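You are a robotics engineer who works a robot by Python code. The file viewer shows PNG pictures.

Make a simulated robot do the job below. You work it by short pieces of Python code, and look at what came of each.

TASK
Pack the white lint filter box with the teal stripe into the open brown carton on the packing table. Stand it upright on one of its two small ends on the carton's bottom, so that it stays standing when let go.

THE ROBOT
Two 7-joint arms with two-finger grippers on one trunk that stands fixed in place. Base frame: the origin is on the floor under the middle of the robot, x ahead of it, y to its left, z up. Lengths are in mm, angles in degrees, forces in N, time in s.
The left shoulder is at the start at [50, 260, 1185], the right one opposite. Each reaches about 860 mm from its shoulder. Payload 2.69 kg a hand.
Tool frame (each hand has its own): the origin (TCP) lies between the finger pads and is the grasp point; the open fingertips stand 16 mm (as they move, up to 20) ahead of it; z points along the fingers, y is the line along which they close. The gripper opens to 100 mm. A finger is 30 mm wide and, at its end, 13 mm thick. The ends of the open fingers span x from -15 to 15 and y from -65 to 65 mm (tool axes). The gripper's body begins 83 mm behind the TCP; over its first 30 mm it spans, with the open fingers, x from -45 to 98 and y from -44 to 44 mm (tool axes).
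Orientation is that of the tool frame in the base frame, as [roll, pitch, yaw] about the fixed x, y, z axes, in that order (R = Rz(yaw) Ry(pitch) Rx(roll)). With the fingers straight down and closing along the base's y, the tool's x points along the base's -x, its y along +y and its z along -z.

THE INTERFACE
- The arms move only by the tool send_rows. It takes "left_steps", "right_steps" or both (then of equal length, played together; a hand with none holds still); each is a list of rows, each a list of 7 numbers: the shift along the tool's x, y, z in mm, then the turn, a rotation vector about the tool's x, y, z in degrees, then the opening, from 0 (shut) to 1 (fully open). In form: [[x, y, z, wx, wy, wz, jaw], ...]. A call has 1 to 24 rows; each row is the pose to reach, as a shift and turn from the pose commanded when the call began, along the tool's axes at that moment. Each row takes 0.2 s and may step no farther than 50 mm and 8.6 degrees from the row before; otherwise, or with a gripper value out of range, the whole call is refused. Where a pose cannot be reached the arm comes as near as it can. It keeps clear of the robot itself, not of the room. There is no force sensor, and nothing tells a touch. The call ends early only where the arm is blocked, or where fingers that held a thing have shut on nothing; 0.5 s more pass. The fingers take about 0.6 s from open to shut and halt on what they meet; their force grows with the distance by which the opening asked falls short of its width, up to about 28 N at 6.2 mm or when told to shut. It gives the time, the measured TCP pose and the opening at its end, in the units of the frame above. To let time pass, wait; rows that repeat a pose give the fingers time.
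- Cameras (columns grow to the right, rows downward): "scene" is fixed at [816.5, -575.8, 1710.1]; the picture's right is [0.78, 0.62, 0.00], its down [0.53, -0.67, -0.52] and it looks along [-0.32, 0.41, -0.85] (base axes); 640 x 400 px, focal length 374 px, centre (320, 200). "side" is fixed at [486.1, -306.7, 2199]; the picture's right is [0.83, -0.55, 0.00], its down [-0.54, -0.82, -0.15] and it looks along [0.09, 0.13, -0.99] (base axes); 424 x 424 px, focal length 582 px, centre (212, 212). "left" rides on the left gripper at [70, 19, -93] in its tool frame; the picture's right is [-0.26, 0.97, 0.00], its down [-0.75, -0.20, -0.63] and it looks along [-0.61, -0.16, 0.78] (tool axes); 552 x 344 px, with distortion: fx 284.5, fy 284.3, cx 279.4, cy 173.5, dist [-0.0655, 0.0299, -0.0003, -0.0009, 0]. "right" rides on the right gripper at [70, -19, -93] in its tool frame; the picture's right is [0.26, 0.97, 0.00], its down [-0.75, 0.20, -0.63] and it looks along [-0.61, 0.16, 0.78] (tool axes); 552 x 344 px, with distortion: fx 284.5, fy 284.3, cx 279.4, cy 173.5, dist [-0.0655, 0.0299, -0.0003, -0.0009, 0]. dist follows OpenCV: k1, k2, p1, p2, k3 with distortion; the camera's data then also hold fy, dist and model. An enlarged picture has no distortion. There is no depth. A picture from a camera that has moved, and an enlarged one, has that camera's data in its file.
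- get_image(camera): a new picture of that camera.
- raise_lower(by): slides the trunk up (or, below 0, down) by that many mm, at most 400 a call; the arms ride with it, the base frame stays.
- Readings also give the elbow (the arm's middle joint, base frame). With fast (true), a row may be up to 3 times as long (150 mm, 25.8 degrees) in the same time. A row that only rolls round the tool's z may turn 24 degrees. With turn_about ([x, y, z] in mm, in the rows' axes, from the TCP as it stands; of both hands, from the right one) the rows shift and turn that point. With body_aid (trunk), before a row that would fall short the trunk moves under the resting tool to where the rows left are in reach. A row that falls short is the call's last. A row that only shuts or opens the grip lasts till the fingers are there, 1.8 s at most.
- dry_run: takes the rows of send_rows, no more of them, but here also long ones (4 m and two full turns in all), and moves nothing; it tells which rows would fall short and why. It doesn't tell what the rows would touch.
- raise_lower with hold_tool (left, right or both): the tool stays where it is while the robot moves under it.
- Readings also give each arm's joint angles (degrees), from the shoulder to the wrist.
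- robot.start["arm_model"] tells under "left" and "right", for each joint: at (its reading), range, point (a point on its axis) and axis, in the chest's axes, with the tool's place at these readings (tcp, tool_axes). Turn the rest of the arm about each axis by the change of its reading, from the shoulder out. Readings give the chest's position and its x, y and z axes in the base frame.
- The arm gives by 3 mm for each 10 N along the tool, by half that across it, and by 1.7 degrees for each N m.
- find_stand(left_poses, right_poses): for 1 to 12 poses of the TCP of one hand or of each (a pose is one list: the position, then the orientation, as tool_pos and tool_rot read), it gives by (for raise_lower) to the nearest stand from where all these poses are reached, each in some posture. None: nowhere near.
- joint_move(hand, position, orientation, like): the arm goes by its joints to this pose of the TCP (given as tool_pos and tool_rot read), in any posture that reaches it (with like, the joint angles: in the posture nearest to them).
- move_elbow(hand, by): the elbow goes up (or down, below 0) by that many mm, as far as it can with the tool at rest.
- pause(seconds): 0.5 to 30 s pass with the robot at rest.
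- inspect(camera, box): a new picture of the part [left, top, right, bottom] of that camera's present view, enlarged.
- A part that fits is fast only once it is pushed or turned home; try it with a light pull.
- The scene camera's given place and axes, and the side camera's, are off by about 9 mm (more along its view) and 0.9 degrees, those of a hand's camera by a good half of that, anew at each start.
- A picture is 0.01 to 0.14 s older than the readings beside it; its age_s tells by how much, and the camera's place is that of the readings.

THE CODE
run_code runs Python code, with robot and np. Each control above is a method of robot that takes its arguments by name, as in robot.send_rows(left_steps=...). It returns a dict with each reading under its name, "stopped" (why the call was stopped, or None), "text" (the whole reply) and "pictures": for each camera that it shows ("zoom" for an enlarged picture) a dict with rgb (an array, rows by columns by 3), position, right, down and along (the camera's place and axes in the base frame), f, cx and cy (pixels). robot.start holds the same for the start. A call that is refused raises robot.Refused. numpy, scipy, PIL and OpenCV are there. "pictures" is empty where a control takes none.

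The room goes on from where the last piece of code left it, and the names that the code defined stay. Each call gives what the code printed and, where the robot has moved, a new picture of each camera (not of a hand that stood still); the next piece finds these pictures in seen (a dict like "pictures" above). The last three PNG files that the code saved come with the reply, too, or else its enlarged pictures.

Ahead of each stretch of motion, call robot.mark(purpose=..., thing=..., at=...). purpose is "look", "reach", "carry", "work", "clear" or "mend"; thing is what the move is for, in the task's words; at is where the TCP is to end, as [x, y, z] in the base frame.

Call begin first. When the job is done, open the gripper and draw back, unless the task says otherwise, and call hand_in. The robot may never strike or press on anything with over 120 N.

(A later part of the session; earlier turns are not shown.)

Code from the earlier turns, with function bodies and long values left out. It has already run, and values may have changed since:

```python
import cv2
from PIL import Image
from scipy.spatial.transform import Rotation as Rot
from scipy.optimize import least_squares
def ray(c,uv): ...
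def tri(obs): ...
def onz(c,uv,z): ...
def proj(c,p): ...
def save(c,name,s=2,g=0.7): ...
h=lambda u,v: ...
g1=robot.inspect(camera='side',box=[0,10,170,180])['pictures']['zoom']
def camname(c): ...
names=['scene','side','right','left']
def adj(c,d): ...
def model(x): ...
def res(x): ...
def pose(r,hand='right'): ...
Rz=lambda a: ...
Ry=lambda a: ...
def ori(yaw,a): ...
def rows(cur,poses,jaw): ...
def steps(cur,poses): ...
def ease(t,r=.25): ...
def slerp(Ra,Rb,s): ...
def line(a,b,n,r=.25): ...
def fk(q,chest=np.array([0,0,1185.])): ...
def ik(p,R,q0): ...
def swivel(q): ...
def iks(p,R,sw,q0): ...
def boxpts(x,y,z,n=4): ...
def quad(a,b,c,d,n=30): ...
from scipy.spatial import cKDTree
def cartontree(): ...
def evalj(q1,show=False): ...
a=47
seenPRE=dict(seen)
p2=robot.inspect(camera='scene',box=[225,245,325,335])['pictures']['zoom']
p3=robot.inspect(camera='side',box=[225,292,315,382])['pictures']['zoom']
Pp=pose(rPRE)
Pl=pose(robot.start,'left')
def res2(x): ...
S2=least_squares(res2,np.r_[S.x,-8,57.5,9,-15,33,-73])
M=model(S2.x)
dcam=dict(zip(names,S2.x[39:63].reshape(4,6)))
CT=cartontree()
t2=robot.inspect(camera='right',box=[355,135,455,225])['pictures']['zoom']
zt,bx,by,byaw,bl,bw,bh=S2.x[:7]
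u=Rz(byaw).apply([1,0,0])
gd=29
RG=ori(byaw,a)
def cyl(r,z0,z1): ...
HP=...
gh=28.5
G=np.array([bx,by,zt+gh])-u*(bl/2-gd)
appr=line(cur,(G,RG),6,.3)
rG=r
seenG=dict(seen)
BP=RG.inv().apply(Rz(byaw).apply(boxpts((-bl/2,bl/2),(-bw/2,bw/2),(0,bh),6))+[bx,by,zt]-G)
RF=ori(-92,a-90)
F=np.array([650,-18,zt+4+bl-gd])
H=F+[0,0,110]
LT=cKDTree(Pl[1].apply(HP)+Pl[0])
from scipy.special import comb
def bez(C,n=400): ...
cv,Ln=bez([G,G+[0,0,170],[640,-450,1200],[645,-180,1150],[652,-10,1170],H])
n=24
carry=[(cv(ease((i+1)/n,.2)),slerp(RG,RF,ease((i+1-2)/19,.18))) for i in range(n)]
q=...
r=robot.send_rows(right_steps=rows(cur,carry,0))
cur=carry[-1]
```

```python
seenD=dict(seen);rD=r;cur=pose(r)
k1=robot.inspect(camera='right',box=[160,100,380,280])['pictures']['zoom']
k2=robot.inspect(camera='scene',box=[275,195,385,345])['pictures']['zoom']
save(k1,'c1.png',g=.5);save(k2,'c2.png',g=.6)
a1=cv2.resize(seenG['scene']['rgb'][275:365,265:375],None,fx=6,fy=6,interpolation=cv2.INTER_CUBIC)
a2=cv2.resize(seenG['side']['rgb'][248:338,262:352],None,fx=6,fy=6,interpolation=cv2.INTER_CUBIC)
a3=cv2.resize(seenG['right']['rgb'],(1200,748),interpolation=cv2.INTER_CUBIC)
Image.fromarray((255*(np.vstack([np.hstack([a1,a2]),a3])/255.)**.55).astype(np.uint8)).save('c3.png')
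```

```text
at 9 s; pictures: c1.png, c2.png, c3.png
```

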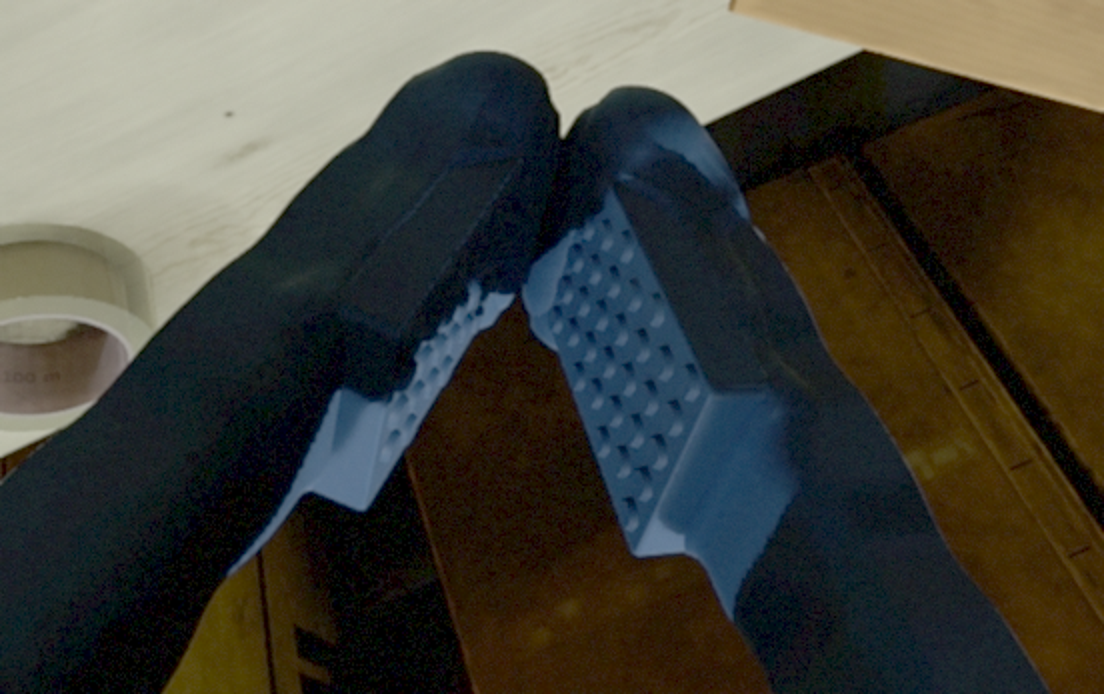

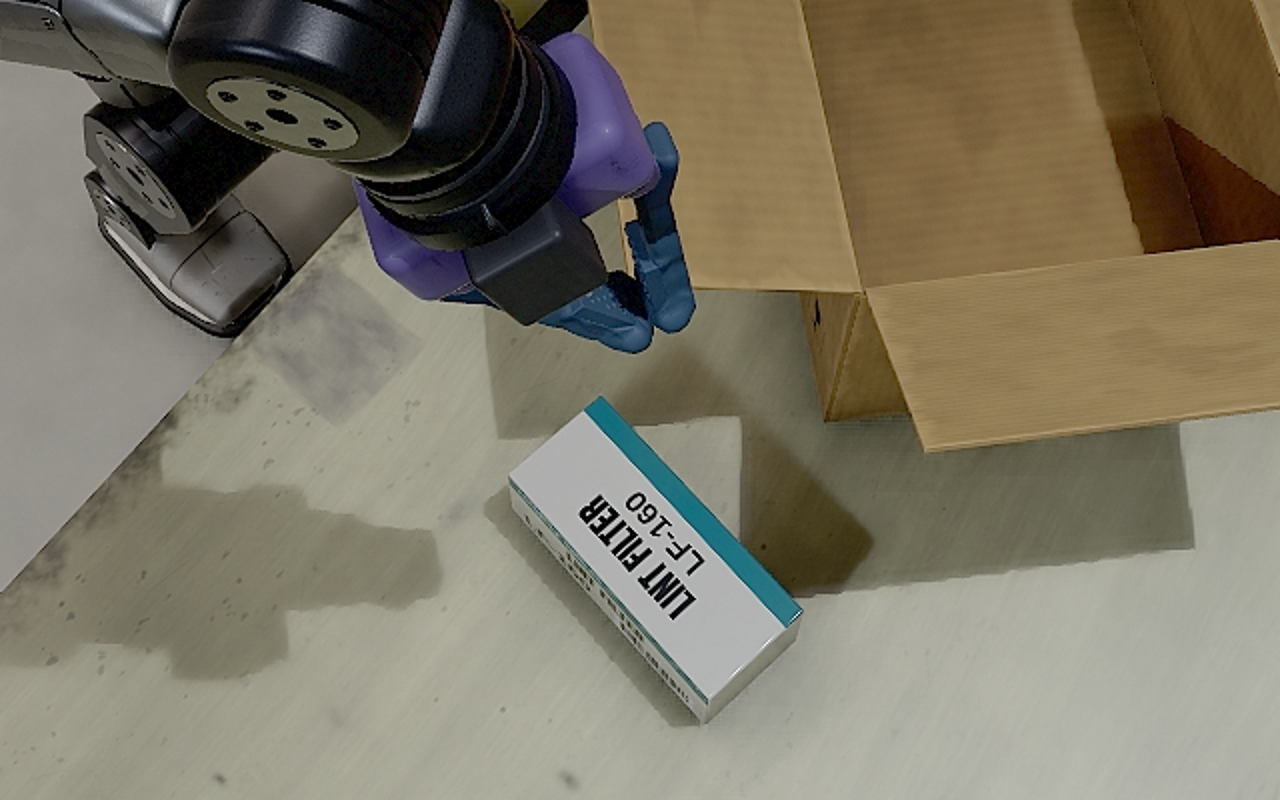

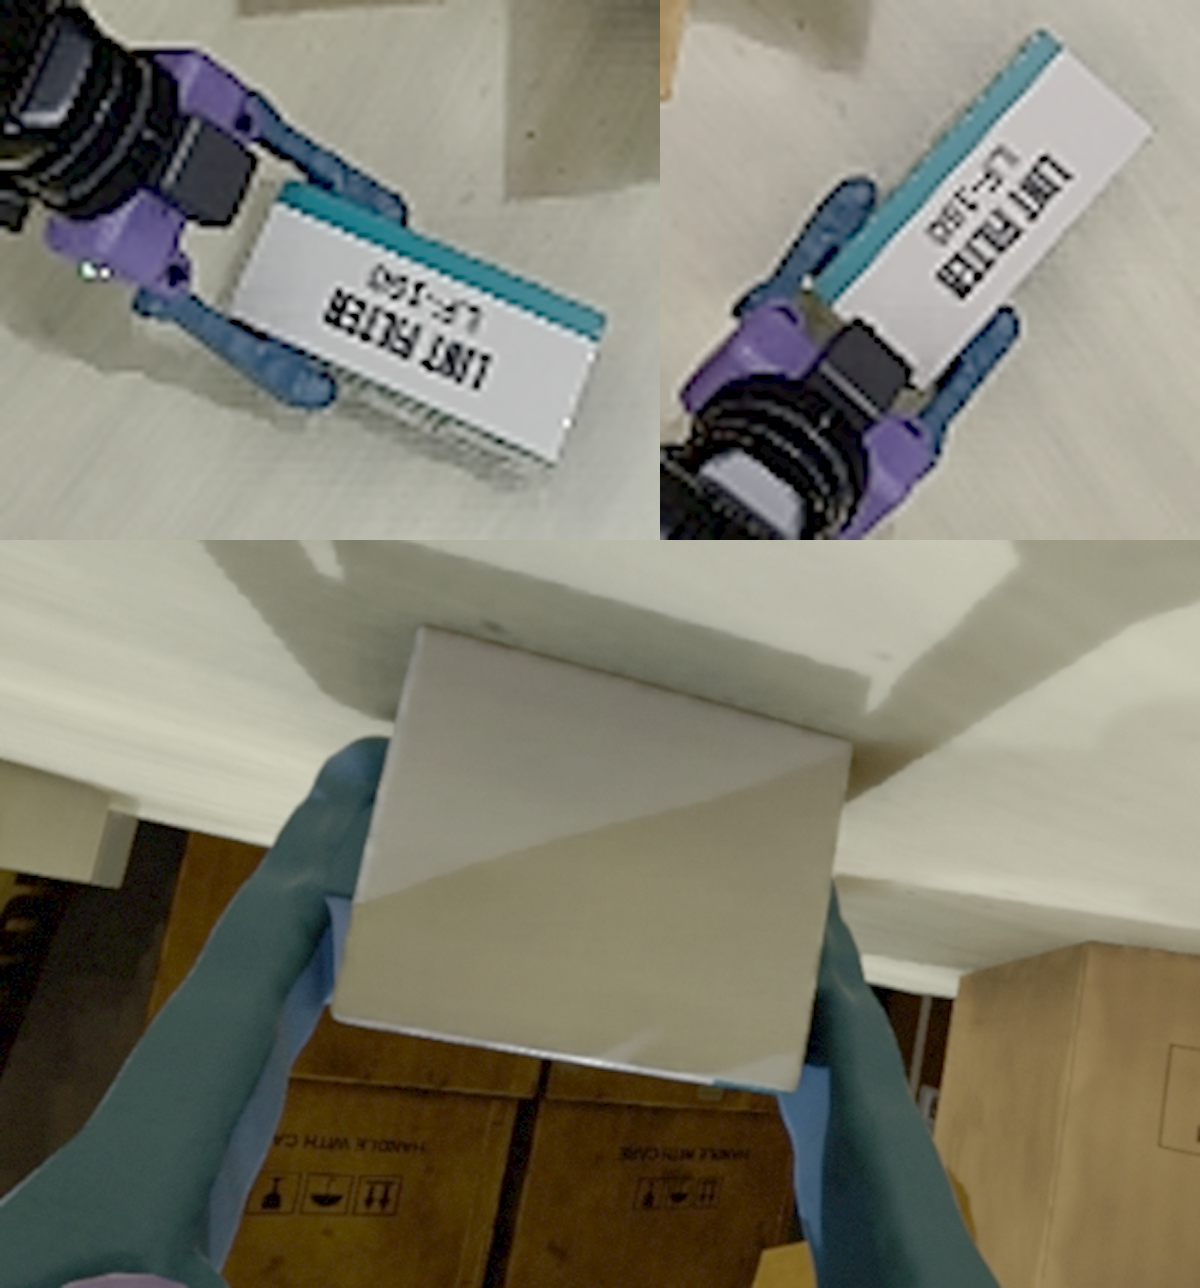

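```python
def totool(c,Pz):
    p,R=Pz;c=dict(c);c['position']=R.inv().apply(c['position']-p)
    for k in ('right','down','along'): c[k]=R.inv().apply(c[k])
    return c
def mirror(c):
    c=dict(c)
    for k in ('position','right','down','along'): c[k]=c[k]*[1,-1,1]
    return c
def onx(c,uv,x):
    o,d=ray(c,uv);return o+d*(x-o[0])/d[0]
co=totool(adj(seenPRE['right'],dcam['right']),Pp);ck=totool(adj(k1,dcam['right']),pose(rD));ct=totool(adj(t2,dcam['right']),Pp)
cs=totool(adj(p2,dcam['scene']),Pp);cd=totool(adj(p3,dcam['side']),Pp)
print('open rear near',tri([(ct,h(530,605)),(mirror(co),(118,160)),(cs,h(693,294)),(mirror(cd),h(594,523))]))
print('open rear far',tri([(co,(373,251)),(mirror(co),(124,209)),(cs,h(736,290)),(mirror(cs),h(580,596)),(cd,h(368,225)),(mirror(cd),h(641,483))]))
for xx in (9,10,11):
    print(xx,'open',onx(ct,h(490,246),xx),onx(ct,h(530,605),xx),'shut',onx(ck,h(613,188),xx),onx(ck,h(709,393),xx),onx(ck,h(634,555),-xx),onx(ck,h(362,512),-xx))
c=adj(k2,dcam['scene'])
N={k:onz(c,h(*uv),zt+bh) for k,uv in dict(A=(601,396),B=(804,611),C=(710,701),D=(508,474)).items()}
print(N,[np.linalg.norm(N[a_]-N[b_]) for a_,b_ in ('AB','BC','CD','DA')])
ctr=np.mean(list(N.values()),0);d=N['B']+N['C']-N['A']-N['D'];print(ctr,np.degrees(np.arctan2(d[1],d[0])))
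c=adj(seenD['right'],dcam['right']);print(onz(c,(229.5,22.5),zt+bh),onz(c,(179.5,35),zt+bh))
for k,uv in dict(Fr4=(924,452),O4=(826,422),R4=(864,291)).items(): print(k,2*proj(adj(k2,dcam['scene']),M[k]),uv)
k3=robot.inspect(camera='side',box=[235,235,335,335])['pictures']['zoom'];save(k3,'c1.png',g=.6)
```

```text
open rear near (array([ 10.5,  43.1, -21.3]), [0.7, 0.3, 0.2, 0.7])
open rear far (array([ -9.9,  43.5, -21.1]), [1.2, 0.1, 0.7, 0.4, 0.2, 0.6])
9 open [ 9.  52.3  8.8] [  9.   43.9 -19.3] shut [ 9.   4.  -1.3] [  9.   11.2 -26.5] [ -9.   10.5 -28.4] [ -9.  -12.5 -28.6]
10 open [10.  51.1  7.2] [ 10.   42.9 -20.4] shut [10.   3.7 -2.8] [ 10.   10.7 -27.6] [-10.   10.8 -27.6] [-10.  -12.5 -27.9]
11 open [11.  49.9  5.6] [ 11.   41.9 -21.5] shut [11.   3.4 -4.4] [ 11.   10.3 -28.7] [-11.   11.1 -26.8] [-11.  -12.5 -27.1]
{'A': array([ 601.4, -294.2,  808.8]), 'B': array([ 737.9, -320.1,  808.8]), 'C': array([ 727.3, -378.5,  808.8]), 'D': array([ 590.1, -351.9,  808.8])} [np.float64(138.91988591779077), np.float64(59.42763770259806), np.float64(139.70743092436635), np.float64(58.8397923743433)]
[ 664.2 -336.2  808.8] -10.864112433510707
[ 738.5 -319.7  808.8] [ 726.4 -377.8  808.8]
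Fr4 [926.9 452.8] (924, 452)
O4 [827.6 422.5] (826, 422)
R4 [863.  292.4] (864, 291)
at 9 s; pictures: c1.png
```

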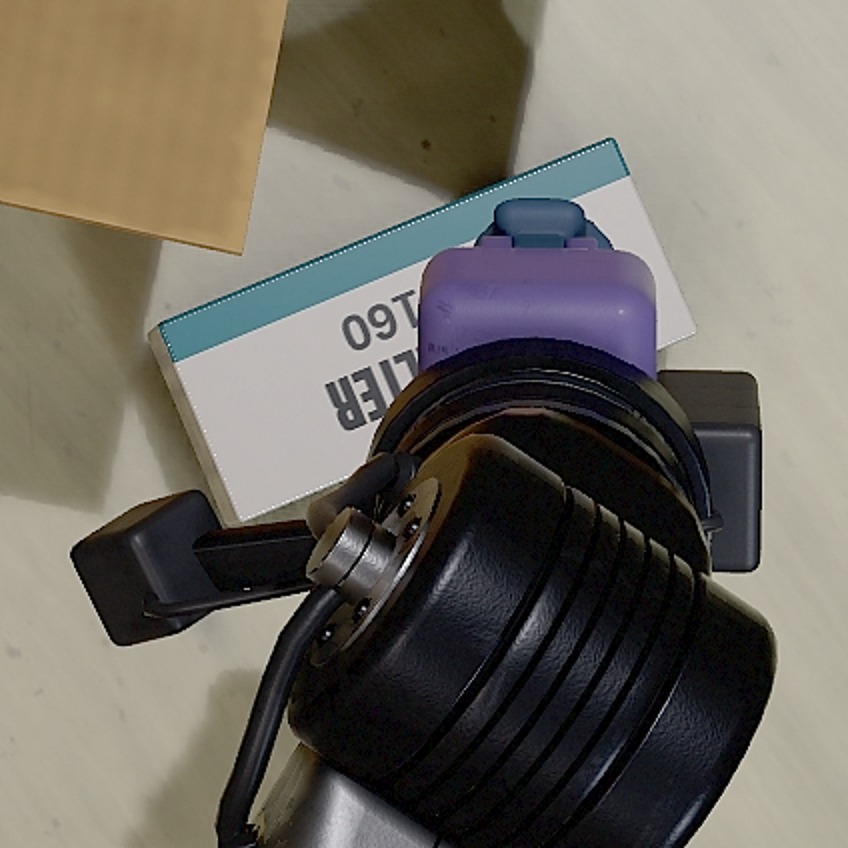

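```python
Pg=pose(rG);Pd=pose(rD)
sc=1200/552
gobs=[(k,((uv[0]+.5)/sc-.5,(uv[1]-540+.5)/sc-.5)) for k,uv in dict(D0=(419,625),A0=(853,742),A=(796,1090),D=(331,1018)).items()]
def res3(x):
    r=list(res2(x[:69]));M=model(x);d=dict(zip(names,x[39:63].reshape(4,6)));pad=x[69:72]
    def add(c,n,p,uv,sig):
        s=c['f']/robot.start['pictures'][n]['f'];r.extend((proj(adj(c,d[n]),p)-np.array(uv)-.5)/s/sig)
    for k,uv in gobs: add(seenG['right'],'right',M[k]+[x[72],x[73],0],uv,1.5)
    r.extend(x[72:74]/1.)
    for c,n,sx,sy,uv,sig in [(t2,'right',1,1,h(530,605),1.5),(seenPRE['right'],'right',1,-1,(118,160),1.5),(p2,'scene',1,1,h(693,294),.6),(p3,'side',1,-1,h(594,523),.6),(seenPRE['right'],'right',-1,1,(373,251),1.5),(seenPRE['right'],'right',-1,-1,(124,209),1.5),(p2,'scene',-1,1,h(736,290),.6),(p2,'scene',-1,-1,h(580,596),.6),(p3,'side',-1,1,h(368,225),.6),(p3,'side',-1,-1,h(641,483),.6)]:
        add(c,n,Pp[0]+Pp[1].apply(pad*[sx,sy,1]),uv,sig)
    xn=x.copy();xn[1:4]=x[74:77];Mn=model(xn)
    for k,uv in dict(A=(601,396),B=(804,611),C=(710,701),D=(508,474),C0=(704,724),B0=(795,640),D0=(513,508)).items(): add(k2,'scene',Mn[k],h(*uv),.4)
    for k,uv in dict(A=(159,325),B=(615,138),C=(696,335)).items(): add(k3,'side',Mn[k],h(*uv),.4)
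    for k,uv in dict(B=(229.5,22.5),C=(179.5,35)).items(): add(seenD['right'],'right',Mn[k],uv,.8)
    for k,uv in dict(Fr4=(317,101),Fr3=(434,134),Ff3=(513,91),R3=(464,54)).items(): add(seenD['right'],'right',M[k],uv,1.2)
    return np.array(r)
S3=least_squares(res3,np.r_[S2.x,10,43.2,-21,0,0,664,-336,-10.9])
sd=np.sqrt(np.diag(np.linalg.inv(S3.jac.T@S3.jac)))
print(S3.x[:13],sd[:13]);print(np.round(S3.x[39:63].reshape(4,6),2).tolist(),S3.x[63:],np.sqrt(np.mean(S3.fun**2)),np.abs(S3.fun).max())
xn=S3.x.copy();xn[1:4]=xn[74:77];M=model(xn);dcam=dict(zip(names,xn[39:63].reshape(4,6)));CT=cartontree()
zt,bx,by,byaw,bl,bw,bh=xn[:7];u=Rz(byaw).apply([1,0,0])
# camera housing, from the fixed cameras
print('housing centre',tri([(totool(adj(k3,dcam['side']),Pd),h(148,568)),(mirror(totool(adj(g1,dcam['side']),Pl)),h(292,553)),(totool(adj(p2,dcam['scene']),Pp),h(200,335))]))
cc=np.array([xn[7],xn[8],0]);cu=Rz(xn[9]).apply([1,0,0]);cvv=Rz(xn[9]).apply([0,1,0])
for a in (47,49):
  for gd in (70,76):
    gh=24.5
    G=np.array([bx,by,zt+gh])-u*(bl/2-gd);RG=ori(byaw,a)
    BP=RG.inv().apply(Rz(byaw).apply(boxpts((-bl/2,bl/2),(-bw/2,bw/2),(0,bh),6))+[bx,by,zt]-G)
    print(a,gd,G,'hand-flap',CT.query(RG.apply(HP)+G)[0].min())
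    for yawF,du,dv in ((xn[9]-180,48,-20),(xn[9]-180,54,-20),(-115,40,0),(-105,35,10),(-95,30,30)):
        RF=ori(yawF,a-90);F=cc+du*cu+dv*cvv+[0,0,zt+4+bl-gd];w=F-205*RF.apply([0,0,1])
        print('  ',round(yawF),F,'hand',round(CT.query(RF.apply(HP)+F)[0].min()),'box',round(CT.query(RF.apply(BP)+F)[0].min()),'reach',round(np.linalg.norm(w-[50,-260,1186])))
```

```text
[ 760.1  713.6 -392.2   14.   139.2   59.    48.5  662.2  -38.3   44.7
  296.   212.7  156. ] [0.7 0.7 0.4 0.2 0.4 0.3 0.3 0.9 1.  0.2 1.4 1.6 1.7]
[[5.7, -4.38, -10.89, 0.34, -0.18, 0.81], [-0.63, 4.54, 0.67, 0.35, -0.38, -0.33], [5.13, -0.47, 13.87, -0.02, -0.09, 0.08], [3.23, 3.76, 5.96, -0.24, 0.42, -0.03]] [  -8.6   57.6    9.5  -12.4   32.   -74.2   10.    42.9  -19.3    0.2
    0.6  665.6 -335.7  -10.9] 0.5300738217878557 3.151800725420046
housing centre (array([  79.2,  -21.5, -109. ]), [1.7, 1.9, 0.6])
47 70 [ 666.  -335.8  784.6] hand-flap 30.430834896102184
   -135 [710.4 -18.7 833.3] hand 6 box 32 reach 613
   -135 [714.7 -14.5 833.3] hand 10 box 26 reach 618
   -115 [690.6 -10.1 833.3] hand 5 box 31 reach 628
   -105 [680.   -6.5 833.3] hand 4 box 33 reach 639
   -95 [662.4   4.2 833.3] hand 9 box 37 reach 646
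47 76 [ 671.9 -336.9  784.6] hand-flap 27.597063392621376
   -135 [710.4 -18.7 827.3] hand 3 box 32 reach 615
   -135 [714.7 -14.5 827.3] hand 5 box 26 reach 620
   -115 [690.6 -10.1 827.3] hand 3 box 31 reach 630
   -105 [680.   -6.5 827.3] hand 4 box 33 reach 641
   -95 [662.4   4.2 827.3] hand 7 box 37 reach 648
49 70 [ 666.  -335.8  784.6] hand-flap 34.849220002596205
   -135 [710.4 -18.7 833.3] hand 9 box 32 reach 616
   -135 [714.7 -14.5 833.3] hand 15 box 26 reach 621
   -115 [690.6 -10.1 833.3] hand 7 box 31 reach 630
   -105 [680.   -6.5 833.3] hand 9 box 33 reach 639
   -95 [662.4   4.2 833.3] hand 14 box 37 reach 646
49 76 [ 671.9 -336.9  784.6] hand-flap 32.22703730945547
   -135 [710.4 -18.7 827.3] hand 9 box 32 reach 618
   -135 [714.7 -14.5 827.3] hand 11 box 26 reach 623
   -115 [690.6 -10.1 827.3] hand 6 box 31 reach 632
   -105 [680.   -6.5 827.3] hand 7 box 33 reach 641
   -95 [662.4   4.2 827.3] hand 11 box 37 reach 648
at 9 s; pictures: none, as the robot has not moved
```

```python
a=52;gd=72;gh=24.8
G=np.array([bx,by,zt+gh])-u*(bl/2-gd);RG=ori(byaw,a)
BP=RG.inv().apply(Rz(byaw).apply(boxpts((-bl/2,bl/2),(-bw/2,bw/2),(0,bh),8))+[bx,by,zt]-G)
BODY=np.vstack([boxpts((-22,22),(-46,46),(-125,-83)),boxpts((-46,0),(-19,19),(-125,-83)),cyl(44,-160,-115),cyl(57,-255,-160),boxpts((62,96),(-40,-3),(-128,-90)),boxpts((-13,13),(22,42),(-83,-65)),boxpts((-13,13),(-42,-22),(-83,-65))])
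def fingers(j):
    f=np.vstack([boxpts((-15,15),(50,65),(2,16)),boxpts((-11,11),(43,60),(-21,0)),boxpts((-11,11),(42,55),(-60,-21))])
    f=Rot.from_euler('x',34*(1-j),degrees=True).apply(f-[0,32,-75])+[0,32,-75]
    return np.vstack([f,f*[1,-1,1]])
def hand(j): return np.vstack([BODY,fingers(j)])
def dbox(W):
    l=np.abs(Rz(-byaw).apply(W-[bx,by,zt+bh/2]))-[bl/2,bw/2,bh/2]
    return np.linalg.norm(np.maximum(l,0),axis=1).min()
cv,Ln=bez([cur[0],[600,-420,1020],G-75*u+[0,-25,100],G]);n=15
reach2=[(cv(ease((i+1)/n,.3)),slerp(cur[1],RG,ease((i+1)/(n-4),.25))) for i in range(n)]
jaw2=[min(1,(i+1)/8) for i in range(n)]
print(Ln,steps(cur,reach2))
q=np.array(rD['right_joint angles'])
for (p,R),j in zip(reach2,jaw2):
    q,e=ik(p,R,q);W=R.apply(hand(j))+p
    print(p,q,round(e,1),'flap',round(CT.query(W)[0].min()),'box',round(dbox(W)),'table',round(W[:,2].min()-zt,1))
qG=q
yawF=xn[9]-180;RF=ori(yawF,a-90);F=cc+52*cu-15*cvv+[0,0,zt+4+bl-gd];H=F+[0,0,110]
def plan_carry(G,n1=10,n2=24):
    K=G+[-8,-75,95];fK=.22
    cv,_=bez([G,G+[0,0,35],K+[0,35,-45],K])
    o=lambda f:ori(byaw+(yawF-byaw)*f,a-90*f)
    A=[(cv(ease((i+1)/n1,.35)),o(fK*ease((i+1-2)/(n1-2),.3))) for i in range(n1)]
    cv,_=bez([K,K+[0,-25,190],[670,-330,1130],[F[0],F[1]+10,1170],H])
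    B=[(cv(ease((i+1)/n2,.2)),o(fK+(1-fK)*ease((i+1)/(n2-4),.2))) for i in range(n2)]
    return A,B
cA,cB=plan_carry(G);print(F,steps((G,RG),cA+cB))
for p,R in cA+cB+line((H,RF),(F,RF),4):
    q,e=ik(p,R,q);W=R.apply(hand(.6))+p;B=R.apply(BP)+p
    print(p,q,round(e,1),'hand',round(CT.query(W)[0].min()),'box',round(CT.query(B)[0].min()),round(B[:,2].min()-zt),'left',round(LT.query(np.vstack([W,B]))[0].min()))
print(robot.dry_run(right_steps=rows(cur,reach2,jaw2))['text'])
print(robot.dry_run(right_steps=rows(cur,reach2[2::3]+cA[1::2]+cB[1::2]+[(F,RF)],1))['text'])
```

```text
332.31138964803137 (np.float64(31.634471375202285), np.float64(5.92976958177692))
[ 653.3 -342.1 1080.2] [  91.7   47.8  -78.1   70.4  -88.1   78.5 -125. ] 0.0 flap 113 box 245 table 293.2
[ 648.3 -349.  1073.9] [  91.2   50.   -78.7   74.2  -90.5   76.6 -124.8] 0.0 flap 111 box 234 table 282.9
[ 640.3 -359.  1061.9] [  90.1   53.5  -79.9   80.2  -94.9   73.4 -124.3] 0.0 flap 104 box 220 table 267.8
[ 630.3 -369.4 1042.1] [  88.2   57.4  -81.4   86.8 -100.7   69.  -123.1] 0.0 flap 87 box 201 table 246.2
[ 620.7 -376.  1013.7] [  85.3   60.6  -83.4   92.9 -108.3   63.9 -120.7] 0.0 flap 62 box 177 table 217.5
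[ 614.9 -376.5  982.6] [  81.9   62.1  -85.7   97.3 -117.9   59.1 -116.7] 0.0 flap 37 box 153 table 187.6
[ 613.2 -372.7  951.3] [  78.    62.   -87.7   99.8 -129.3   55.4 -111.4] 0.0 flap 21 box 127 table 159.0
[ 615.  -366.5  920.3] [  73.7   60.4  -89.2  100.3 -141.7   53.1 -105.5] 0.0 flap 18 box 95 table 132.1
[ 620.2 -359.1  890. ] [  69.3   57.7  -90.3   98.7 -153.4   51.8 -100. ] 0.0 flap 26 box 62 table 105.3
[ 628.6 -351.5  860.5] [  65.8   54.2  -91.    94.9 -161.4   50.6  -96. ] 0.0 flap 35 box 31 table 78.0
[ 639.7 -344.7  832.6] [  78.6   48.  -113.4   89.4 -164.    45.9  -80.4] 1.0 flap 42 box 7 table 50.9
[ 650.8 -340.2  811.2] [  85.1   40.7 -127.9   84.  -164.    42.   -68.4] 2.4 flap 37 box 6 table 29.4
[ 660.  -337.7  796.3] [  86.2   36.  -133.8   79.6 -164.    39.5  -62.4] 2.9 flap 37 box 10 table 14.6
[ 665.9 -336.5  787.7] [  86.2   33.4 -136.5   76.8 -164.    38.   -59.4] 3.0 flap 39 box 9 table 6.0
[ 668.  -336.2  784.9] [  86.1   32.5 -137.4   75.8 -164.    37.5  -58.3] 3.0 flap 39 box 6 table 3.1
[709.7 -12.4 831.3] (np.float64(33.56259628712424), np.float64(7.486170482805672))
[ 667.9 -336.3  787.6] [  86.2   32.9 -136.9   76.2 -164.    37.7  -58.9] 2.7 hand 37 box 93 3 left 314
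[ 667.7 -337.6  795.7] [  86.2   34.7 -134.6   77.6 -164.    38.3  -61.4] 1.7 hand 34 box 94 11 left 310
[ 666.7 -343.   808.1] [  88.3   35.9 -135.1   79.4 -162.1   38.7  -62.5] 0.0 hand 27 box 99 22 left 303
[ 664.9 -354.3  822.4] [  91.7   36.4 -136.6   80.8 -154.5   39.2  -66.1] 0.0 hand 21 box 104 34 left 295
[ 663.  -368.   835.6] [  95.    36.4 -137.9   80.8 -143.6   40.   -71.2] 0.0 hand 19 box 91 43 left 287
[ 661.5 -382.   848.4] [  97.6   36.6 -138.3   79.8 -132.6   41.3  -76.9] 0.0 hand 20 box 78 52 left 281
[ 660.5 -395.1  861.3] [  99.4   36.9 -137.6   78.1 -122.4   43.4  -83. ] 0.0 hand 23 box 70 62 left 280
[ 660.1 -404.3  871.4] [ 100.1   37.  -136.    75.5 -113.7   46.3  -87.9] 0.0 hand 26 box 66 68 left 280
[ 660.  -409.5  877.7] [ 100.3   36.9 -134.9   73.5 -108.7   48.5  -90.7] 0.0 hand 33 box 66 72 left 281
[ 660.  -411.2  879.9] [ 100.4   36.9 -134.5   72.8 -107.1   49.2  -91.5] 0.0 hand 37 box 67 74 left 282
[ 660.  -411.6  883.3] [ 100.6   36.9 -134.1   72.5 -105.8   50.   -92.2] 0.0 hand 39 box 66 77 left 282
[ 660.  -412.8  893.8] [ 101.3   36.8 -133.1   71.3 -102.4   52.4  -93.8] 0.0 hand 48 box 63 86 left 280
[ 660.1 -414.   911.2] [ 102.3   36.5 -131.2   69.   -97.2   56.5  -96. ] 0.0 hand 60 box 58 100 left 280
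[ 660.4 -414.   935.7] [ 103.4   35.8 -128.7   65.2  -90.8   62.3  -98. ] 0.0 hand 55 box 49 122 left 284
[ 661.1 -410.2  966.8] [ 104.7   34.5 -126.    60.2  -84.6   69.1  -99. ] 0.0 hand 74 box 58 149 left 293
[ 662.6 -400.1  998.7] [ 105.7   32.2 -123.5   54.5  -79.1   75.9  -98.5] 0.0 hand 106 box 82 178 left 299
[ 664.7 -383.2 1027.5] [ 106.3   29.3 -121.1   48.3  -74.3   81.9  -96.5] 0.0 hand 101 box 98 204 left 286
[ 667.5 -360.2 1051.7] [ 106.5   25.8 -118.8   42.   -70.1   86.9  -93.2] 0.0 hand 97 box 100 226 left 271
[ 670.7 -332.8 1070.8] [ 106.3   22.3 -116.7   36.4  -66.4   90.6  -88.7] 0.0 hand 99 box 89 243 left 252
[ 674.2 -302.6 1085.1] [ 106.    19.2 -114.6   32.1  -63.1   92.7  -82.9] 0.0 hand 106 box 75 256 left 233
[ 678.  -270.8 1095.1] [ 105.9   17.1 -112.6   30.3  -60.1   92.7  -75.7] 0.0 hand 112 box 77 265 left 214
[ 681.8 -238.1 1101.2] [ 106.    16.2 -110.8   31.4  -57.5   90.5  -67.2] 0.0 hand 119 box 83 270 left 199
[ 685.8 -204.8 1103.7] [ 106.2   16.3 -109.4   35.1  -55.6   86.   -58. ] 0.0 hand 130 box 95 272 left 187
[ 689.8 -171.5 1102.5] [ 106.3   16.9 -108.5   40.2  -54.5   79.6  -48.5] 0.0 hand 138 box 105 271 left 177
[ 693.7 -138.6 1097.3] [ 106.2   17.4 -108.4   46.   -54.4   71.6  -38.8] 0.0 hand 142 box 110 266 left 169
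[ 697.6 -106.7 1087.7] [ 106.    17.5 -109.2   51.7  -55.7   62.5  -28.9] 0.0 hand 143 box 112 257 left 150
[ 701.2  -76.9 1072.8] [ 105.5   16.6 -111.    56.1  -58.    53.6  -19.5] 0.0 hand 139 box 110 244 left 129
[ 704.5  -50.8 1052. ] [ 104.5   14.6 -113.3   58.3  -60.6   46.1  -11.9] 0.0 hand 129 box 91 224 left 107
[ 707.1  -30.6 1025.4] [ 102.7   12.2 -115.6   58.5  -62.9   40.5   -6.6] 0.0 hand 107 box 61 198 left 90
[708.7 -18.4 996.7] [ 100.1   10.1 -117.1   57.3  -64.2   37.    -4.7] 0.0 hand 79 box 37 169 left 82
[709.4 -13.5 972.7] [  97.7    8.9 -117.7   55.8  -64.8   35.2   -4.9] 0.0 hand 58 box 30 145 left 80
[709.7 -12.2 955.3] [  95.9    8.3 -118.    54.8  -65.2   33.9   -5.3] 0.0 hand 43 box 29 128 left 80
[709.7 -12.2 944.8] [  94.9    8.  -118.2   54.2  -65.4   33.2   -5.7] 0.0 hand 36 box 29 117 left 82
[709.7 -12.4 941.3] [  94.5    8.  -118.3   54.   -65.5   32.9   -5.8] 0.0 hand 34 box 29 114 left 82
[709.7 -12.4 923. ] [  92.5    7.4 -118.5   52.7  -65.7   31.7   -6.5] 0.0 hand 30 box 29 96 left 87
[709.7 -12.4 886.3] [  88.2    6.2 -118.5   49.4  -65.9   29.6   -8.8] 0.0 hand 29 box 28 59 left 102
[709.7 -12.4 849.7] [  83.3    4.5 -117.6   44.6  -65.6   28.2  -12.5] 0.0 hand 29 box 28 22 left 126
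[709.7 -12.4 831.3] [  80.7    3.4 -116.7   41.5  -65.1   27.8  -15.1] 0.0 hand 17 box 28 4 left 139
right hand would fall short: row 12, 13, 14, 15 (row 12: joint 5 at its end (1 is at the shoulder); short by 21.0 mm and 0.0 degrees; another posture of the arm reaches the last pose; with body_aid the robot looks for a place from which the rows are in reach)
right hand would fall short: row 5, 6 (row 5: joint 5 at its end (1 is at the shoulder); short by 21.0 mm and 1.0 degrees; another posture of the arm reaches the last pose; with body_aid the robot looks for a place from which the rows are in reach)
at 9 s; pictures: scene, side
```

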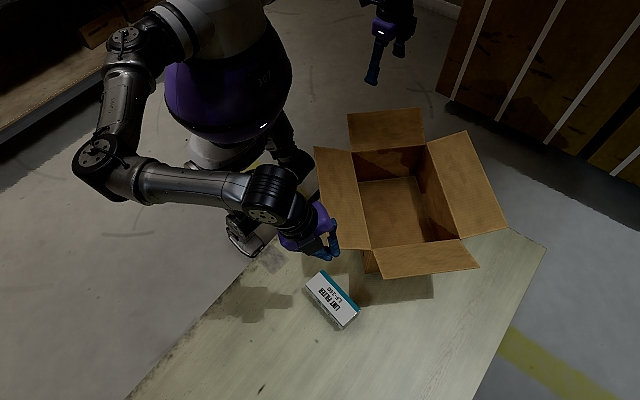

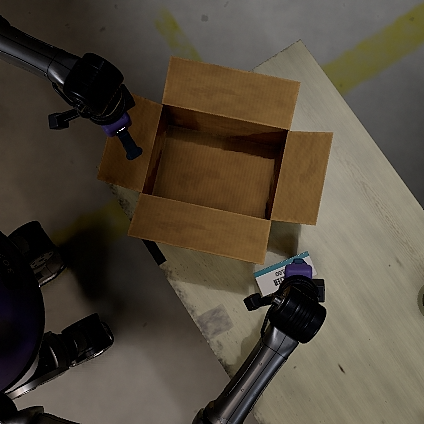

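```python
PRE2=(G-75*u+[0,-15,75],RG)
for dz in (0,60,100):
  for nm,(p,R) in (('PRE',PRE2),('G',(G,RG))):
    q=np.array([40,40,-30,78,15,-45,50.])
    for sw in (20,40,60,80,100,120,140):
        q,e=iks(p+[0,0,dz],R,sw,q);pts=fk(q)[2]
        fa=np.linspace(pts[3],pts[5],12)-[0,0,dz]
        print(dz,nm,sw,q,round(e,1),'alt j5,j7',round(q[4]-180),round(q[6]-180),'forearm',round(CT.query(fa)[0].min()-45))
```

```text
0 PRE 20 [ 12.3  16.9  -6.1 102.9   0.9 -63.8  21.7] 0.0 alt j5,j7 -179 -158 forearm 99
0 PRE 40 [ 16.2  31.9 -20.5 102.9   5.2 -63.   39.4] 0.0 alt j5,j7 -175 -141 forearm 99
0 PRE 60 [ 26.   45.2 -39.5 102.9   9.  -61.   57.2] 0.0 alt j5,j7 -171 -123 forearm 99
0 PRE 80 [ 45.2  54.5 -67.1 102.9  12.1 -58.1  75.3] 0.0 alt j5,j7 -168 -105 forearm 99
0 PRE 100 [  72.2   56.  -102.3  102.9   14.   -54.5   93.8] 0.0 alt j5,j7 -166 -86 forearm 99
0 PRE 120 [  94.6   48.7 -132.9  102.9   14.4  -50.6  113.2] 0.0 alt j5,j7 -166 -67 forearm 99
0 PRE 140 [ 103.2   41.2 -147.   102.8   13.9  -48.3  125.8] 7.6 alt j5,j7 -166 -54 forearm 98
0 G 20 [ 22.4  14.2 -10.8  76.   -1.8 -47.1  24.3] 0.0 alt j5,j7 -182 -156 forearm 52
0 G 40 [ 26.7  25.6 -28.2  76.    2.2 -47.   41.3] 0.0 alt j5,j7 -178 -139 forearm 52
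0 G 60 [ 35.4  35.1 -48.6  76.    6.1 -46.1  58.5] 0.0 alt j5,j7 -174 -122 forearm 52
0 G 80 [ 48.9  41.1 -72.9  76.    9.4 -44.4  75.9] 0.0 alt j5,j7 -171 -104 forearm 52
0 G 100 [ 65.   41.9 -99.5  76.   12.  -42.1  93.8] 0.0 alt j5,j7 -168 -86 forearm 52
0 G 120 [  79.5   37.3 -124.8   76.    13.5  -39.3  112.5] 0.0 alt j5,j7 -167 -68 forearm 52
0 G 140 [  89.6   28.6 -146.3   76.    13.4  -36.4  132.3] 0.0 alt j5,j7 -167 -48 forearm 52
60 PRE 20 [ 17.   18.   -5.5 108.4   3.4 -73.8  20.5] 0.0 alt j5,j7 -177 -160 forearm 99
60 PRE 40 [ 20.8  33.6 -19.2 108.4   9.7 -71.9  37.6] 0.0 alt j5,j7 -170 -142 forearm 99
60 PRE 60 [ 30.8  47.7 -37.9 108.4  15.3 -68.3  54.6] 0.0 alt j5,j7 -165 -125 forearm 99
60 PRE 80 [ 51.7  57.6 -66.7 108.4  19.7 -63.3  71.8] 0.0 alt j5,j7 -160 -108 forearm 99
60 PRE 100 [  82.1   58.8 -104.8  108.4   22.3  -57.4   89.5] 0.0 alt j5,j7 -158 -91 forearm 99
60 PRE 120 [ 105.9   50.5 -136.5  108.5   22.7  -51.   108.2] 0.0 alt j5,j7 -157 -72 forearm 99
60 PRE 140 [ 112.5   44.2 -147.   108.2   22.4  -48.4  117.5] 10.7 alt j5,j7 -158 -62 forearm 97
60 G 20 [ 24.2  15.5 -10.   84.3   0.8 -56.8  22.2] 0.0 alt j5,j7 -179 -158 forearm 52
60 G 40 [ 28.6  28.  -26.7  84.3   6.4 -55.9  38.5] 0.0 alt j5,j7 -174 -141 forearm 52
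60 G 60 [ 38.1  38.6 -47.   84.3  11.6 -53.8  55. ] 0.0 alt j5,j7 -168 -125 forearm 52
60 G 80 [ 53.4  45.3 -72.3  84.3  16.  -50.5  71.7] 0.0 alt j5,j7 -164 -108 forearm 52
60 G 100 [  72.3   46.1 -101.    84.3   19.2  -46.3   89. ] 0.0 alt j5,j7 -161 -91 forearm 52
60 G 120 [  88.8   40.6 -127.5   84.3   20.6  -41.7  107.4] 0.0 alt j5,j7 -159 -73 forearm 52
60 G 140 [  98.8   31.8 -147.    84.3   19.9  -37.4  125.6] 1.9 alt j5,j7 -160 -54 forearm 52
100 PRE 20 [ 21.1  18.7  -5.3 111.1   5.  -80.2  19.9] 0.0 alt j5,j7 -175 -160 forearm 99
100 PRE 40 [ 24.8  34.6 -18.7 111.1  12.8 -77.6  36.7] 0.0 alt j5,j7 -167 -143 forearm 99
100 PRE 60 [ 35.   49.  -37.3 111.1  19.7 -72.9  53.3] 0.0 alt j5,j7 -160 -127 forearm 99
100 PRE 80 [ 56.9  59.1 -66.9 111.1  25.  -66.6  69.8] 0.0 alt j5,j7 -155 -110 forearm 99
100 PRE 100 [  89.2   60.  -106.7  111.1   28.3  -59.    86.5] 0.0 alt j5,j7 -152 -93 forearm 99
100 PRE 120 [ 113.5   51.1 -138.6  111.1   29.   -51.   104.4] 0.0 alt j5,j7 -151 -76 forearm 99
100 PRE 140 [ 118.8   45.6 -147.   110.8   28.9  -48.5  111.8] 12.4 alt j5,j7 -151 -68 forearm 96
100 G 20 [ 26.3  16.2  -9.6  88.6   2.3 -62.9  21.2] 0.0 alt j5,j7 -178 -159 forearm 52
100 G 40 [ 30.8  29.3 -25.9  88.6   9.  -61.5  37.1] 0.0 alt j5,j7 -171 -143 forearm 52
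100 G 60 [ 40.7  40.4 -46.1  88.6  15.2 -58.5  53.1] 0.0 alt j5,j7 -165 -127 forearm 52
100 G 80 [ 57.   47.5 -72.2  88.6  20.4 -54.2  69.3] 0.0 alt j5,j7 -160 -111 forearm 52
100 G 100 [  77.5   48.2 -102.    88.6   24.1  -48.8   86. ] 0.0 alt j5,j7 -156 -94 forearm 52
100 G 120 [  95.1   42.2 -129.1   88.6   25.8  -42.8  103.9] 0.0 alt j5,j7 -154 -76 forearm 52
100 G 140 [ 104.7   33.7 -147.    88.5   25.1  -37.8  120.1] 3.6 alt j5,j7 -155 -60 forearm 52
at 9 s; pictures: none, as the robot has not moved
```

```python
DZ=np.array([0,0,90.])
LT=cKDTree(Pl[1].apply(HP*[1,-1,1])+Pl[0]-DZ)
print('left-flap',CT.query(LT.data)[0].min(),'right-flap',CT.query(cur[1].apply(hand(0))+cur[0]-DZ)[0].min())
def plan_reach(c0,n=14):
    cv,Ln=bez([c0[0],[590,-420,960],G-115*u+[0,-30,105],G])
    return [(cv(ease((i+1)/n,.3)),slerp(c0[1],RG,ease((i+1)/(n-3),.25))) for i in range(n)],[min(1,(i+1)/8) for i in range(n)]
c0=(cur[0]-DZ,cur[1]);reach2,jaw2=plan_reach(c0);print(steps(c0,reach2))
q=np.array(rD['right_joint angles'])
for (p,R),j in zip(reach2,jaw2):
    q,e=ik(p+DZ,R,q);W=R.apply(hand(j))+p
    print(p,q,round(e,1),'flap',round(CT.query(W)[0].min()),'box',round(dbox(W)),'table',round(W[:,2].min()-zt,1))
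def plan_carry(G,n1=10,n2=24):
    K=G+[-22,-85,85];fK=.25
    cv,_=bez([G,G+[0,-3,22],K+[8,42,-42],K])
    o=lambda f:ori(byaw+(yawF-byaw)*f,a-90*f)
    A=[(cv(ease((i+1)/n1,.35)),o(fK*ease((i+1-2)/(n1-2),.3))) for i in range(n1)]
    cv,_=bez([K,K+[0,-20,190],[650,-340,1115],[F[0],F[1]+8,1150],H])
    B=[(cv(ease((i+1)/n2,.2)),o(fK+(1-fK)*ease((i+1)/(n2-5),.2))) for i in range(n2)]
    return A,B
cA,cB=plan_carry(G);print(F,steps((G,RG),cA+cB))
for p,R in cA+cB+line((H,RF),(F,RF),4):
    q,e=ik(p+DZ,R,q);W=R.apply(hand(.6))+p;B=R.apply(BP)+p;pts=fk(q)[2];fa=np.linspace(pts[3],pts[5],12)-DZ
    print(p,q,round(e,1),'hand',round(CT.query(W)[0].min()),'box',round(CT.query(B)[0].min()),round(B[:,2].min()-zt),'left',round(LT.query(np.vstack([W,B]))[0].min()),'forearm',round(CT.query(fa)[0].min()-45))
```

```text
left-flap 104.08341307100598 right-flap 50.31491259893422
(np.float64(27.849178715192213), np.float64(5.92976958177692))
[ 653.  -342.1  991.1] [  91.8   47.8  -78.1   70.4  -88.1   78.6 -125. ] 0.0 flap 50 box 156 table 204.1
[ 646.8 -349.2  987.8] [  91.6   50.2  -78.6   74.5  -90.4   77.1 -124.7] 0.0 flap 48 box 148 table 196.8
[ 636.  -359.8  981. ] [  90.9   54.   -79.5   81.   -94.6   74.4 -124. ] 0.0 flap 44 box 139 table 186.9
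[ 620.4 -371.1  968.1] [  89.6   58.8  -80.8   88.9 -100.    71.  -122.7] 0.0 flap 39 box 130 table 172.2
[ 604.  -376.3  946.7] [  87.3   63.   -82.5   96.8 -107.2   66.9 -119.9] 0.0 flap 37 box 117 table 150.5
[ 595.3 -372.5  920.7] [  84.4   64.8  -84.6  102.5 -116.5   63.  -115.6] 0.0 flap 37 box 96 table 125.7
[ 595.8 -364.2  894.2] [  81.1   64.2  -86.7  105.3 -127.3   60.2 -110.7] 0.0 flap 38 box 70 table 101.9
[ 603.5 -355.5  868.9] [  77.7   62.   -88.5  105.5 -138.5   58.3 -106.1] 0.0 flap 43 box 43 table 80.7
[ 616.  -347.9  845.3] [  74.5   58.9  -90.   103.4 -148.4   56.9 -102.4] 0.0 flap 46 box 17 table 60.5
[ 631.8 -342.2  823.2] [  72.    55.4  -90.9   99.3 -154.8   55.2 -100.1] 0.0 flap 47 box 7 table 40.7
[ 646.9 -338.8  805.9] [  70.6   52.3  -91.4   94.6 -157.4   53.3  -99.2] 0.0 flap 41 box 6 table 24.1
[ 658.4 -337.1  794. ] [  69.8   50.1  -91.5   90.8 -157.9   51.5  -99. ] 0.0 flap 40 box 10 table 12.3
[ 665.5 -336.4  787.1] [  69.4   48.7  -91.6   88.4 -158.1   50.4  -99.1] 0.0 flap 39 box 8 table 5.4
[ 668.  -336.2  784.9] [  69.3   48.3  -91.7   87.6 -158.2   50.   -99.1] 0.0 flap 39 box 6 table 3.1
[709.7 -12.4 831.3] (np.float64(33.28826607783321), np.float64(7.577065895326039))
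[ 667.9 -336.7  787.5] [  69.6   48.5  -91.6   87.9 -157.8   50.1  -99.3] 0.0 hand 38 box 93 3 left 266 forearm 51
[ 667.1 -340.   794.9] [  70.3   49.3  -91.5   88.7 -156.9   50.4 -100.1] 0.0 hand 36 box 97 10 left 266 forearm 51
[ 664.6 -348.3  805.4] [  71.5   50.5  -91.3   89.7 -154.4   51.8 -101.4] 0.0 hand 33 box 105 20 left 266 forearm 51
[ 660.7 -361.4  817.6] [  73.5   51.3  -90.8   90.1 -149.4   55.5 -103.1] 0.0 hand 28 box 111 29 left 263 forearm 50
[ 656.7 -375.7  829.5] [  75.6   51.3  -89.8   89.2 -143.    60.9 -104.4] 0.0 hand 24 box 98 36 left 260 forearm 49
[ 652.9 -390.   841.4] [  77.5   51.   -88.5   87.3 -137.1   66.2 -105.2] 0.0 hand 26 box 87 44 left 260 forearm 53
[ 649.7 -403.6  853.3] [  79.2   50.4  -87.1   84.6 -131.7   71.1 -105.7] 0.0 hand 33 box 79 52 left 264 forearm 61
[ 647.5 -413.5  862.4] [  80.5   49.3  -85.9   81.1 -127.2   75.5 -105.6] 0.0 hand 35 box 77 57 left 271 forearm 69
[ 646.3 -419.3  868. ] [  81.3   48.5  -85.    78.6 -124.5   78.1 -105.4] 0.0 hand 41 box 77 60 left 277 forearm 75
[ 646.  -421.2  869.9] [  81.6   48.2  -84.8   77.7 -123.6   79.  -105.3] 0.0 hand 44 box 77 61 left 279 forearm 77
[ 646.  -421.5  873.3] [  81.9   47.9  -84.5   77.1 -123.    79.8 -105.3] 0.0 hand 46 box 76 64 left 280 forearm 80
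[ 646.  -422.4  883.7] [  83.    47.1  -83.7   75.2 -121.    82.3 -105.1] 0.0 hand 53 box 73 73 left 284 forearm 90
[ 646.  -423.3  901. ] [  84.8   45.5  -82.5   71.7 -118.1   86.3 -104.6] 0.0 hand 66 box 67 88 left 289 forearm 108
[ 646.2 -422.8  925.3] [  87.3   43.   -80.8   66.4 -114.5   91.4 -103.4] 0.0 hand 60 box 55 109 left 299 forearm 135
[ 646.8 -418.5  956. ] [  90.4   39.9  -79.    59.9 -111.1   96.9 -101.7] 0.0 hand 75 box 58 136 left 308 forearm 169
[ 648.  -408.   987.6] [  93.5   36.1  -77.3   52.7 -108.3  101.9  -99.2] 0.0 hand 106 box 79 165 left 303 forearm 198
[ 650.1 -390.8 1015.9] [  96.3   31.7  -75.6   45.2 -106.   105.8  -95.7] 0.0 hand 104 box 93 191 left 294 forearm 219
[ 653.1 -367.5 1039.5] [  98.7   27.1  -73.8   38.  -103.9  108.5  -91.2] 0.0 hand 95 box 93 212 left 278 forearm 233
[ 656.8 -340.1 1057.8] [ 100.6   22.8  -71.9   31.8 -101.9  109.8  -85.6] 0.0 hand 91 box 78 229 left 259 forearm 241
[ 661.  -310.  1071.5] [101.7  19.5 -69.7  27.9 -99.9 109.8 -78.6] 0.0 hand 98 box 58 241 left 239 forearm 244
[ 665.5 -278.5 1081.1] [101.8  17.6 -67.2  27.5 -97.7 108.6 -69.8] 0.0 hand 104 box 59 250 left 222 forearm 244
[ 670.4 -246.1 1087. ] [100.9  17.2 -64.6  30.7 -95.6 106.1 -59.4] 0.0 hand 109 box 75 255 left 207 forearm 240
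[ 675.4 -213.3 1089.7] [ 99.1  17.5 -62.3  36.1 -94.2 102.2 -48.4] 0.0 hand 117 box 84 258 left 195 forearm 232
[ 680.6 -180.4 1089.1] [ 96.9  18.  -60.5  42.5 -93.9  97.1 -37.5] 0.0 hand 125 box 93 258 left 185 forearm 222
[ 685.9 -147.8 1085. ] [ 94.3  18.3 -59.5  49.  -95.   91.  -26.8] 0.0 hand 131 box 100 255 left 168 forearm 209
[ 691.2 -115.9 1077.1] [ 91.8  17.9 -59.5  54.6 -97.6  84.7 -17.1] 0.0 hand 133 box 102 248 left 148 forearm 193
[ 696.3  -85.5 1064.7] [  89.7   16.5  -60.3   57.7 -100.9   79.4   -9.7] 0.0 hand 130 box 102 236 left 131 forearm 176
[ 701.1  -57.9 1046.9] [  87.9   14.4  -61.5   58.6 -104.    75.2   -5. ] 0.0 hand 123 box 93 219 left 106 forearm 157
[ 705.2  -35.1 1023. ] [  86.1   12.   -62.8   57.8 -106.2   71.9   -3. ] 0.0 hand 108 box 63 196 left 91 forearm 136
[707.9 -20.5 995.8] [  84.    10.3  -64.    56.7 -107.6   69.1   -2.7] 0.0 hand 80 box 39 168 left 83 forearm 115
[709.2 -14.2 972.4] [  82.1    9.7  -64.8   56.3 -108.6   67.    -2.6] 0.0 hand 58 box 31 145 left 80 forearm 98
[709.6 -12.4 955.2] [  80.6    9.6  -65.3   56.3 -109.3   65.5   -2.7] 0.0 hand 43 box 29 128 left 78 forearm 86
[709.7 -12.3 944.8] [  79.6    9.7  -65.6   56.4 -109.7   64.6   -2.8] 0.0 hand 36 box 29 117 left 78 forearm 78
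[709.7 -12.4 941.3] [  79.3    9.7  -65.7   56.4 -109.8   64.3   -2.8] 0.0 hand 34 box 29 114 left 78 forearm 76
[709.7 -12.4 923. ] [  77.7    9.8  -66.3   56.4 -110.4   62.6   -3.1] 0.0 hand 30 box 29 96 left 78 forearm 62
[709.7 -12.4 886.3] [  74.6    9.7  -67.2   55.6 -111.6   59.3   -3.9] 0.0 hand 29 box 28 59 left 79 forearm 35
[709.7 -12.4 849.7] [  71.7    9.2  -68.1   53.9 -112.4   55.9   -5.2] 0.0 hand 29 box 28 22 left 82 forearm 7
[709.7 -12.4 831.3] [  70.3    8.7  -68.4   52.6 -112.7   54.1   -6.2] 0.0 hand 17 box 28 4 left 87 forearm -6
at 9 s; pictures: none, as the robot has not moved
```

```python
p,R=cA[-1]
print([round(CT.query(R.apply(np.vstack([hand(.6),BP]))+p+[0,0,z])[0].min()) for z in range(0,100,15)])
robot.mark(purpose='mend',thing='white lint filter box with the teal stripe',at=[float(v) for v in G])
r=robot.raise_lower(by=-90);print(r['text'])
cur=pose(r)
reach2,jaw2=plan_reach(cur)
d=robot.dry_run(right_steps=rows(cur,reach2,jaw2))['text'];print(d)
if 'every row is in reach' in d:
    r=robot.send_rows(right_steps=rows(cur,reach2,jaw2));print(r['text']);cur=reach2[-1]
```

```text
[44, 49, 55, 61, 60, 57, 58]
clock: 11.0
left_tool_pos: [509.9, 58.9, 1090.1]
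left_tool_rot: [-180.0, 0.0, -180.0]
left_finger_gap: 100.2
left_joint angles: [110.7, 14.9, -85.5, 74.9, -72.8, 104.3, -117.0]
left_elbow: [353.3, 326.4, 1208.1]
right_tool_pos: [654.0, -340.1, 993.8]
right_tool_rot: [156.8, 8.3, 145.3]
right_finger_gap: 0.0
right_joint angles: [92.5, 47.0, -78.3, 68.8, -87.0, 79.3, -125.3]
right_elbow: [288.6, -488.6, 1107.7]
trunk travel left (down, up): [-152.0, 170.0]
chest position: [0.6, 0.8, 1093.1]
chest axes: [[1.0, 0.0, 0.0003], [0.0, 1.0, -0.0001], [-0.0003, 0.0001, 1.0]]
every row is in reach
clock: 14.3
left_tool_pos: [511.0, 59.3, 1088.6]
left_tool_rot: [-180.0, 0.0, -179.9]
left_finger_gap: 100.2
left_joint angles: [110.6, 15.0, -85.5, 74.9, -72.9, 104.3, -117.0]
left_elbow: [353.3, 326.4, 1208.1]
right_tool_pos: [669.1, -335.2, 782.8]
right_tool_rot: [-180.0, 52.0, 169.2]
right_finger_gap: 99.9
right_joint angles: [69.5, 48.2, -91.8, 87.5, -158.1, 50.0, -99.1]
right_elbow: [271.6, -491.6, 1010.8]
right joints allow a turn about the tool's z of: [290.0, -110.0]
trunk travel left (down, up): [-152.0, 170.0]
chest position: [0.8, 0.7, 1093.0]
chest axes: [[1.0, 0.0, 0.0], [0.0, 1.0, 0.0], [0.0, 0.0, 1.0]]
at 14 s; pictures: scene, right, left, side
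```

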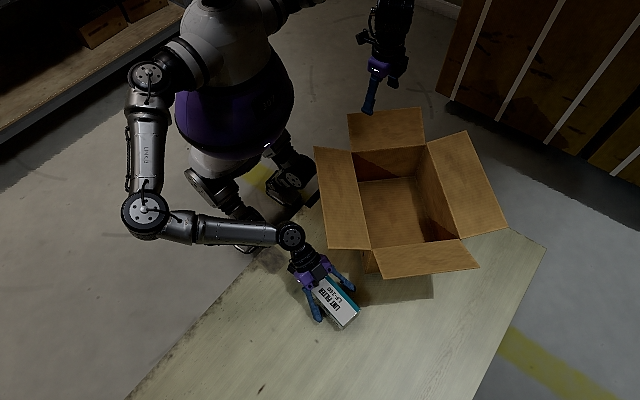

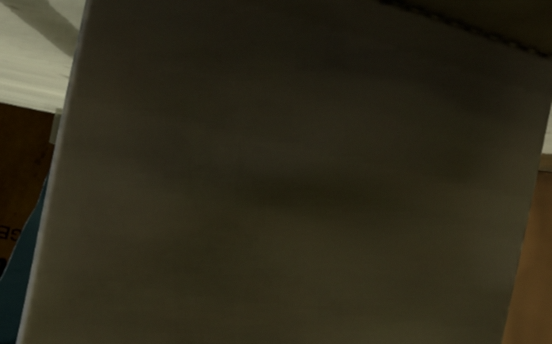

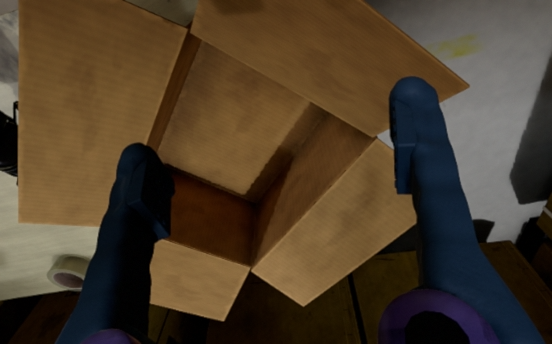

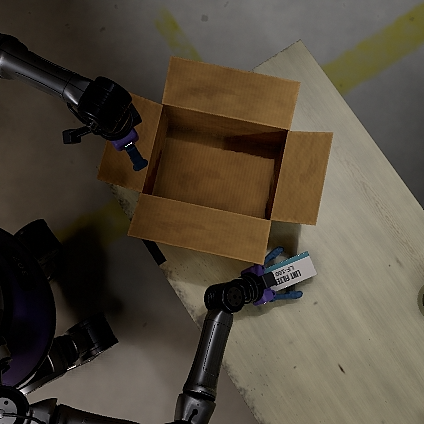

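```python
rG2=r;seenG2=dict(seen)
EDGES=[('A','B'),('B','C'),('C','D'),('D','A'),('A0','B0'),('B0','C0'),('C0','D0'),('D0','A0'),('A','A0'),('B','B0'),('C','C0'),('D','D0')]
def overlay(c,n,Mb,name,s=2,g=.6):
    im=cv2.resize((255*(c['rgb']/255.)**g).astype(np.uint8),None,fx=s,fy=s,interpolation=cv2.INTER_CUBIC);c=adj(c,dcam[n])
    for a_,b_ in EDGES:
        for t in np.linspace(0,1,14):
            uv=s*proj(c,Mb[a_]*(1-t)+Mb[b_]*t)
            if np.abs(uv).max()<5000: cv2.circle(im,(int(uv[0]),int(uv[1])),1,(255,0,0),-1)
    Image.fromarray(im).save(name)
m1=robot.inspect(camera='scene',box=[275,235,385,345])['pictures']['zoom']
m2=robot.inspect(camera='side',box=[225,225,325,325])['pictures']['zoom']
overlay(m1,'scene',M,'c1.png');overlay(m2,'side',M,'c2.png');overlay(seen['right'],'right',M,'c3.png')
```

```text
at 14 s; pictures: c1.png, c2.png, c3.png
```

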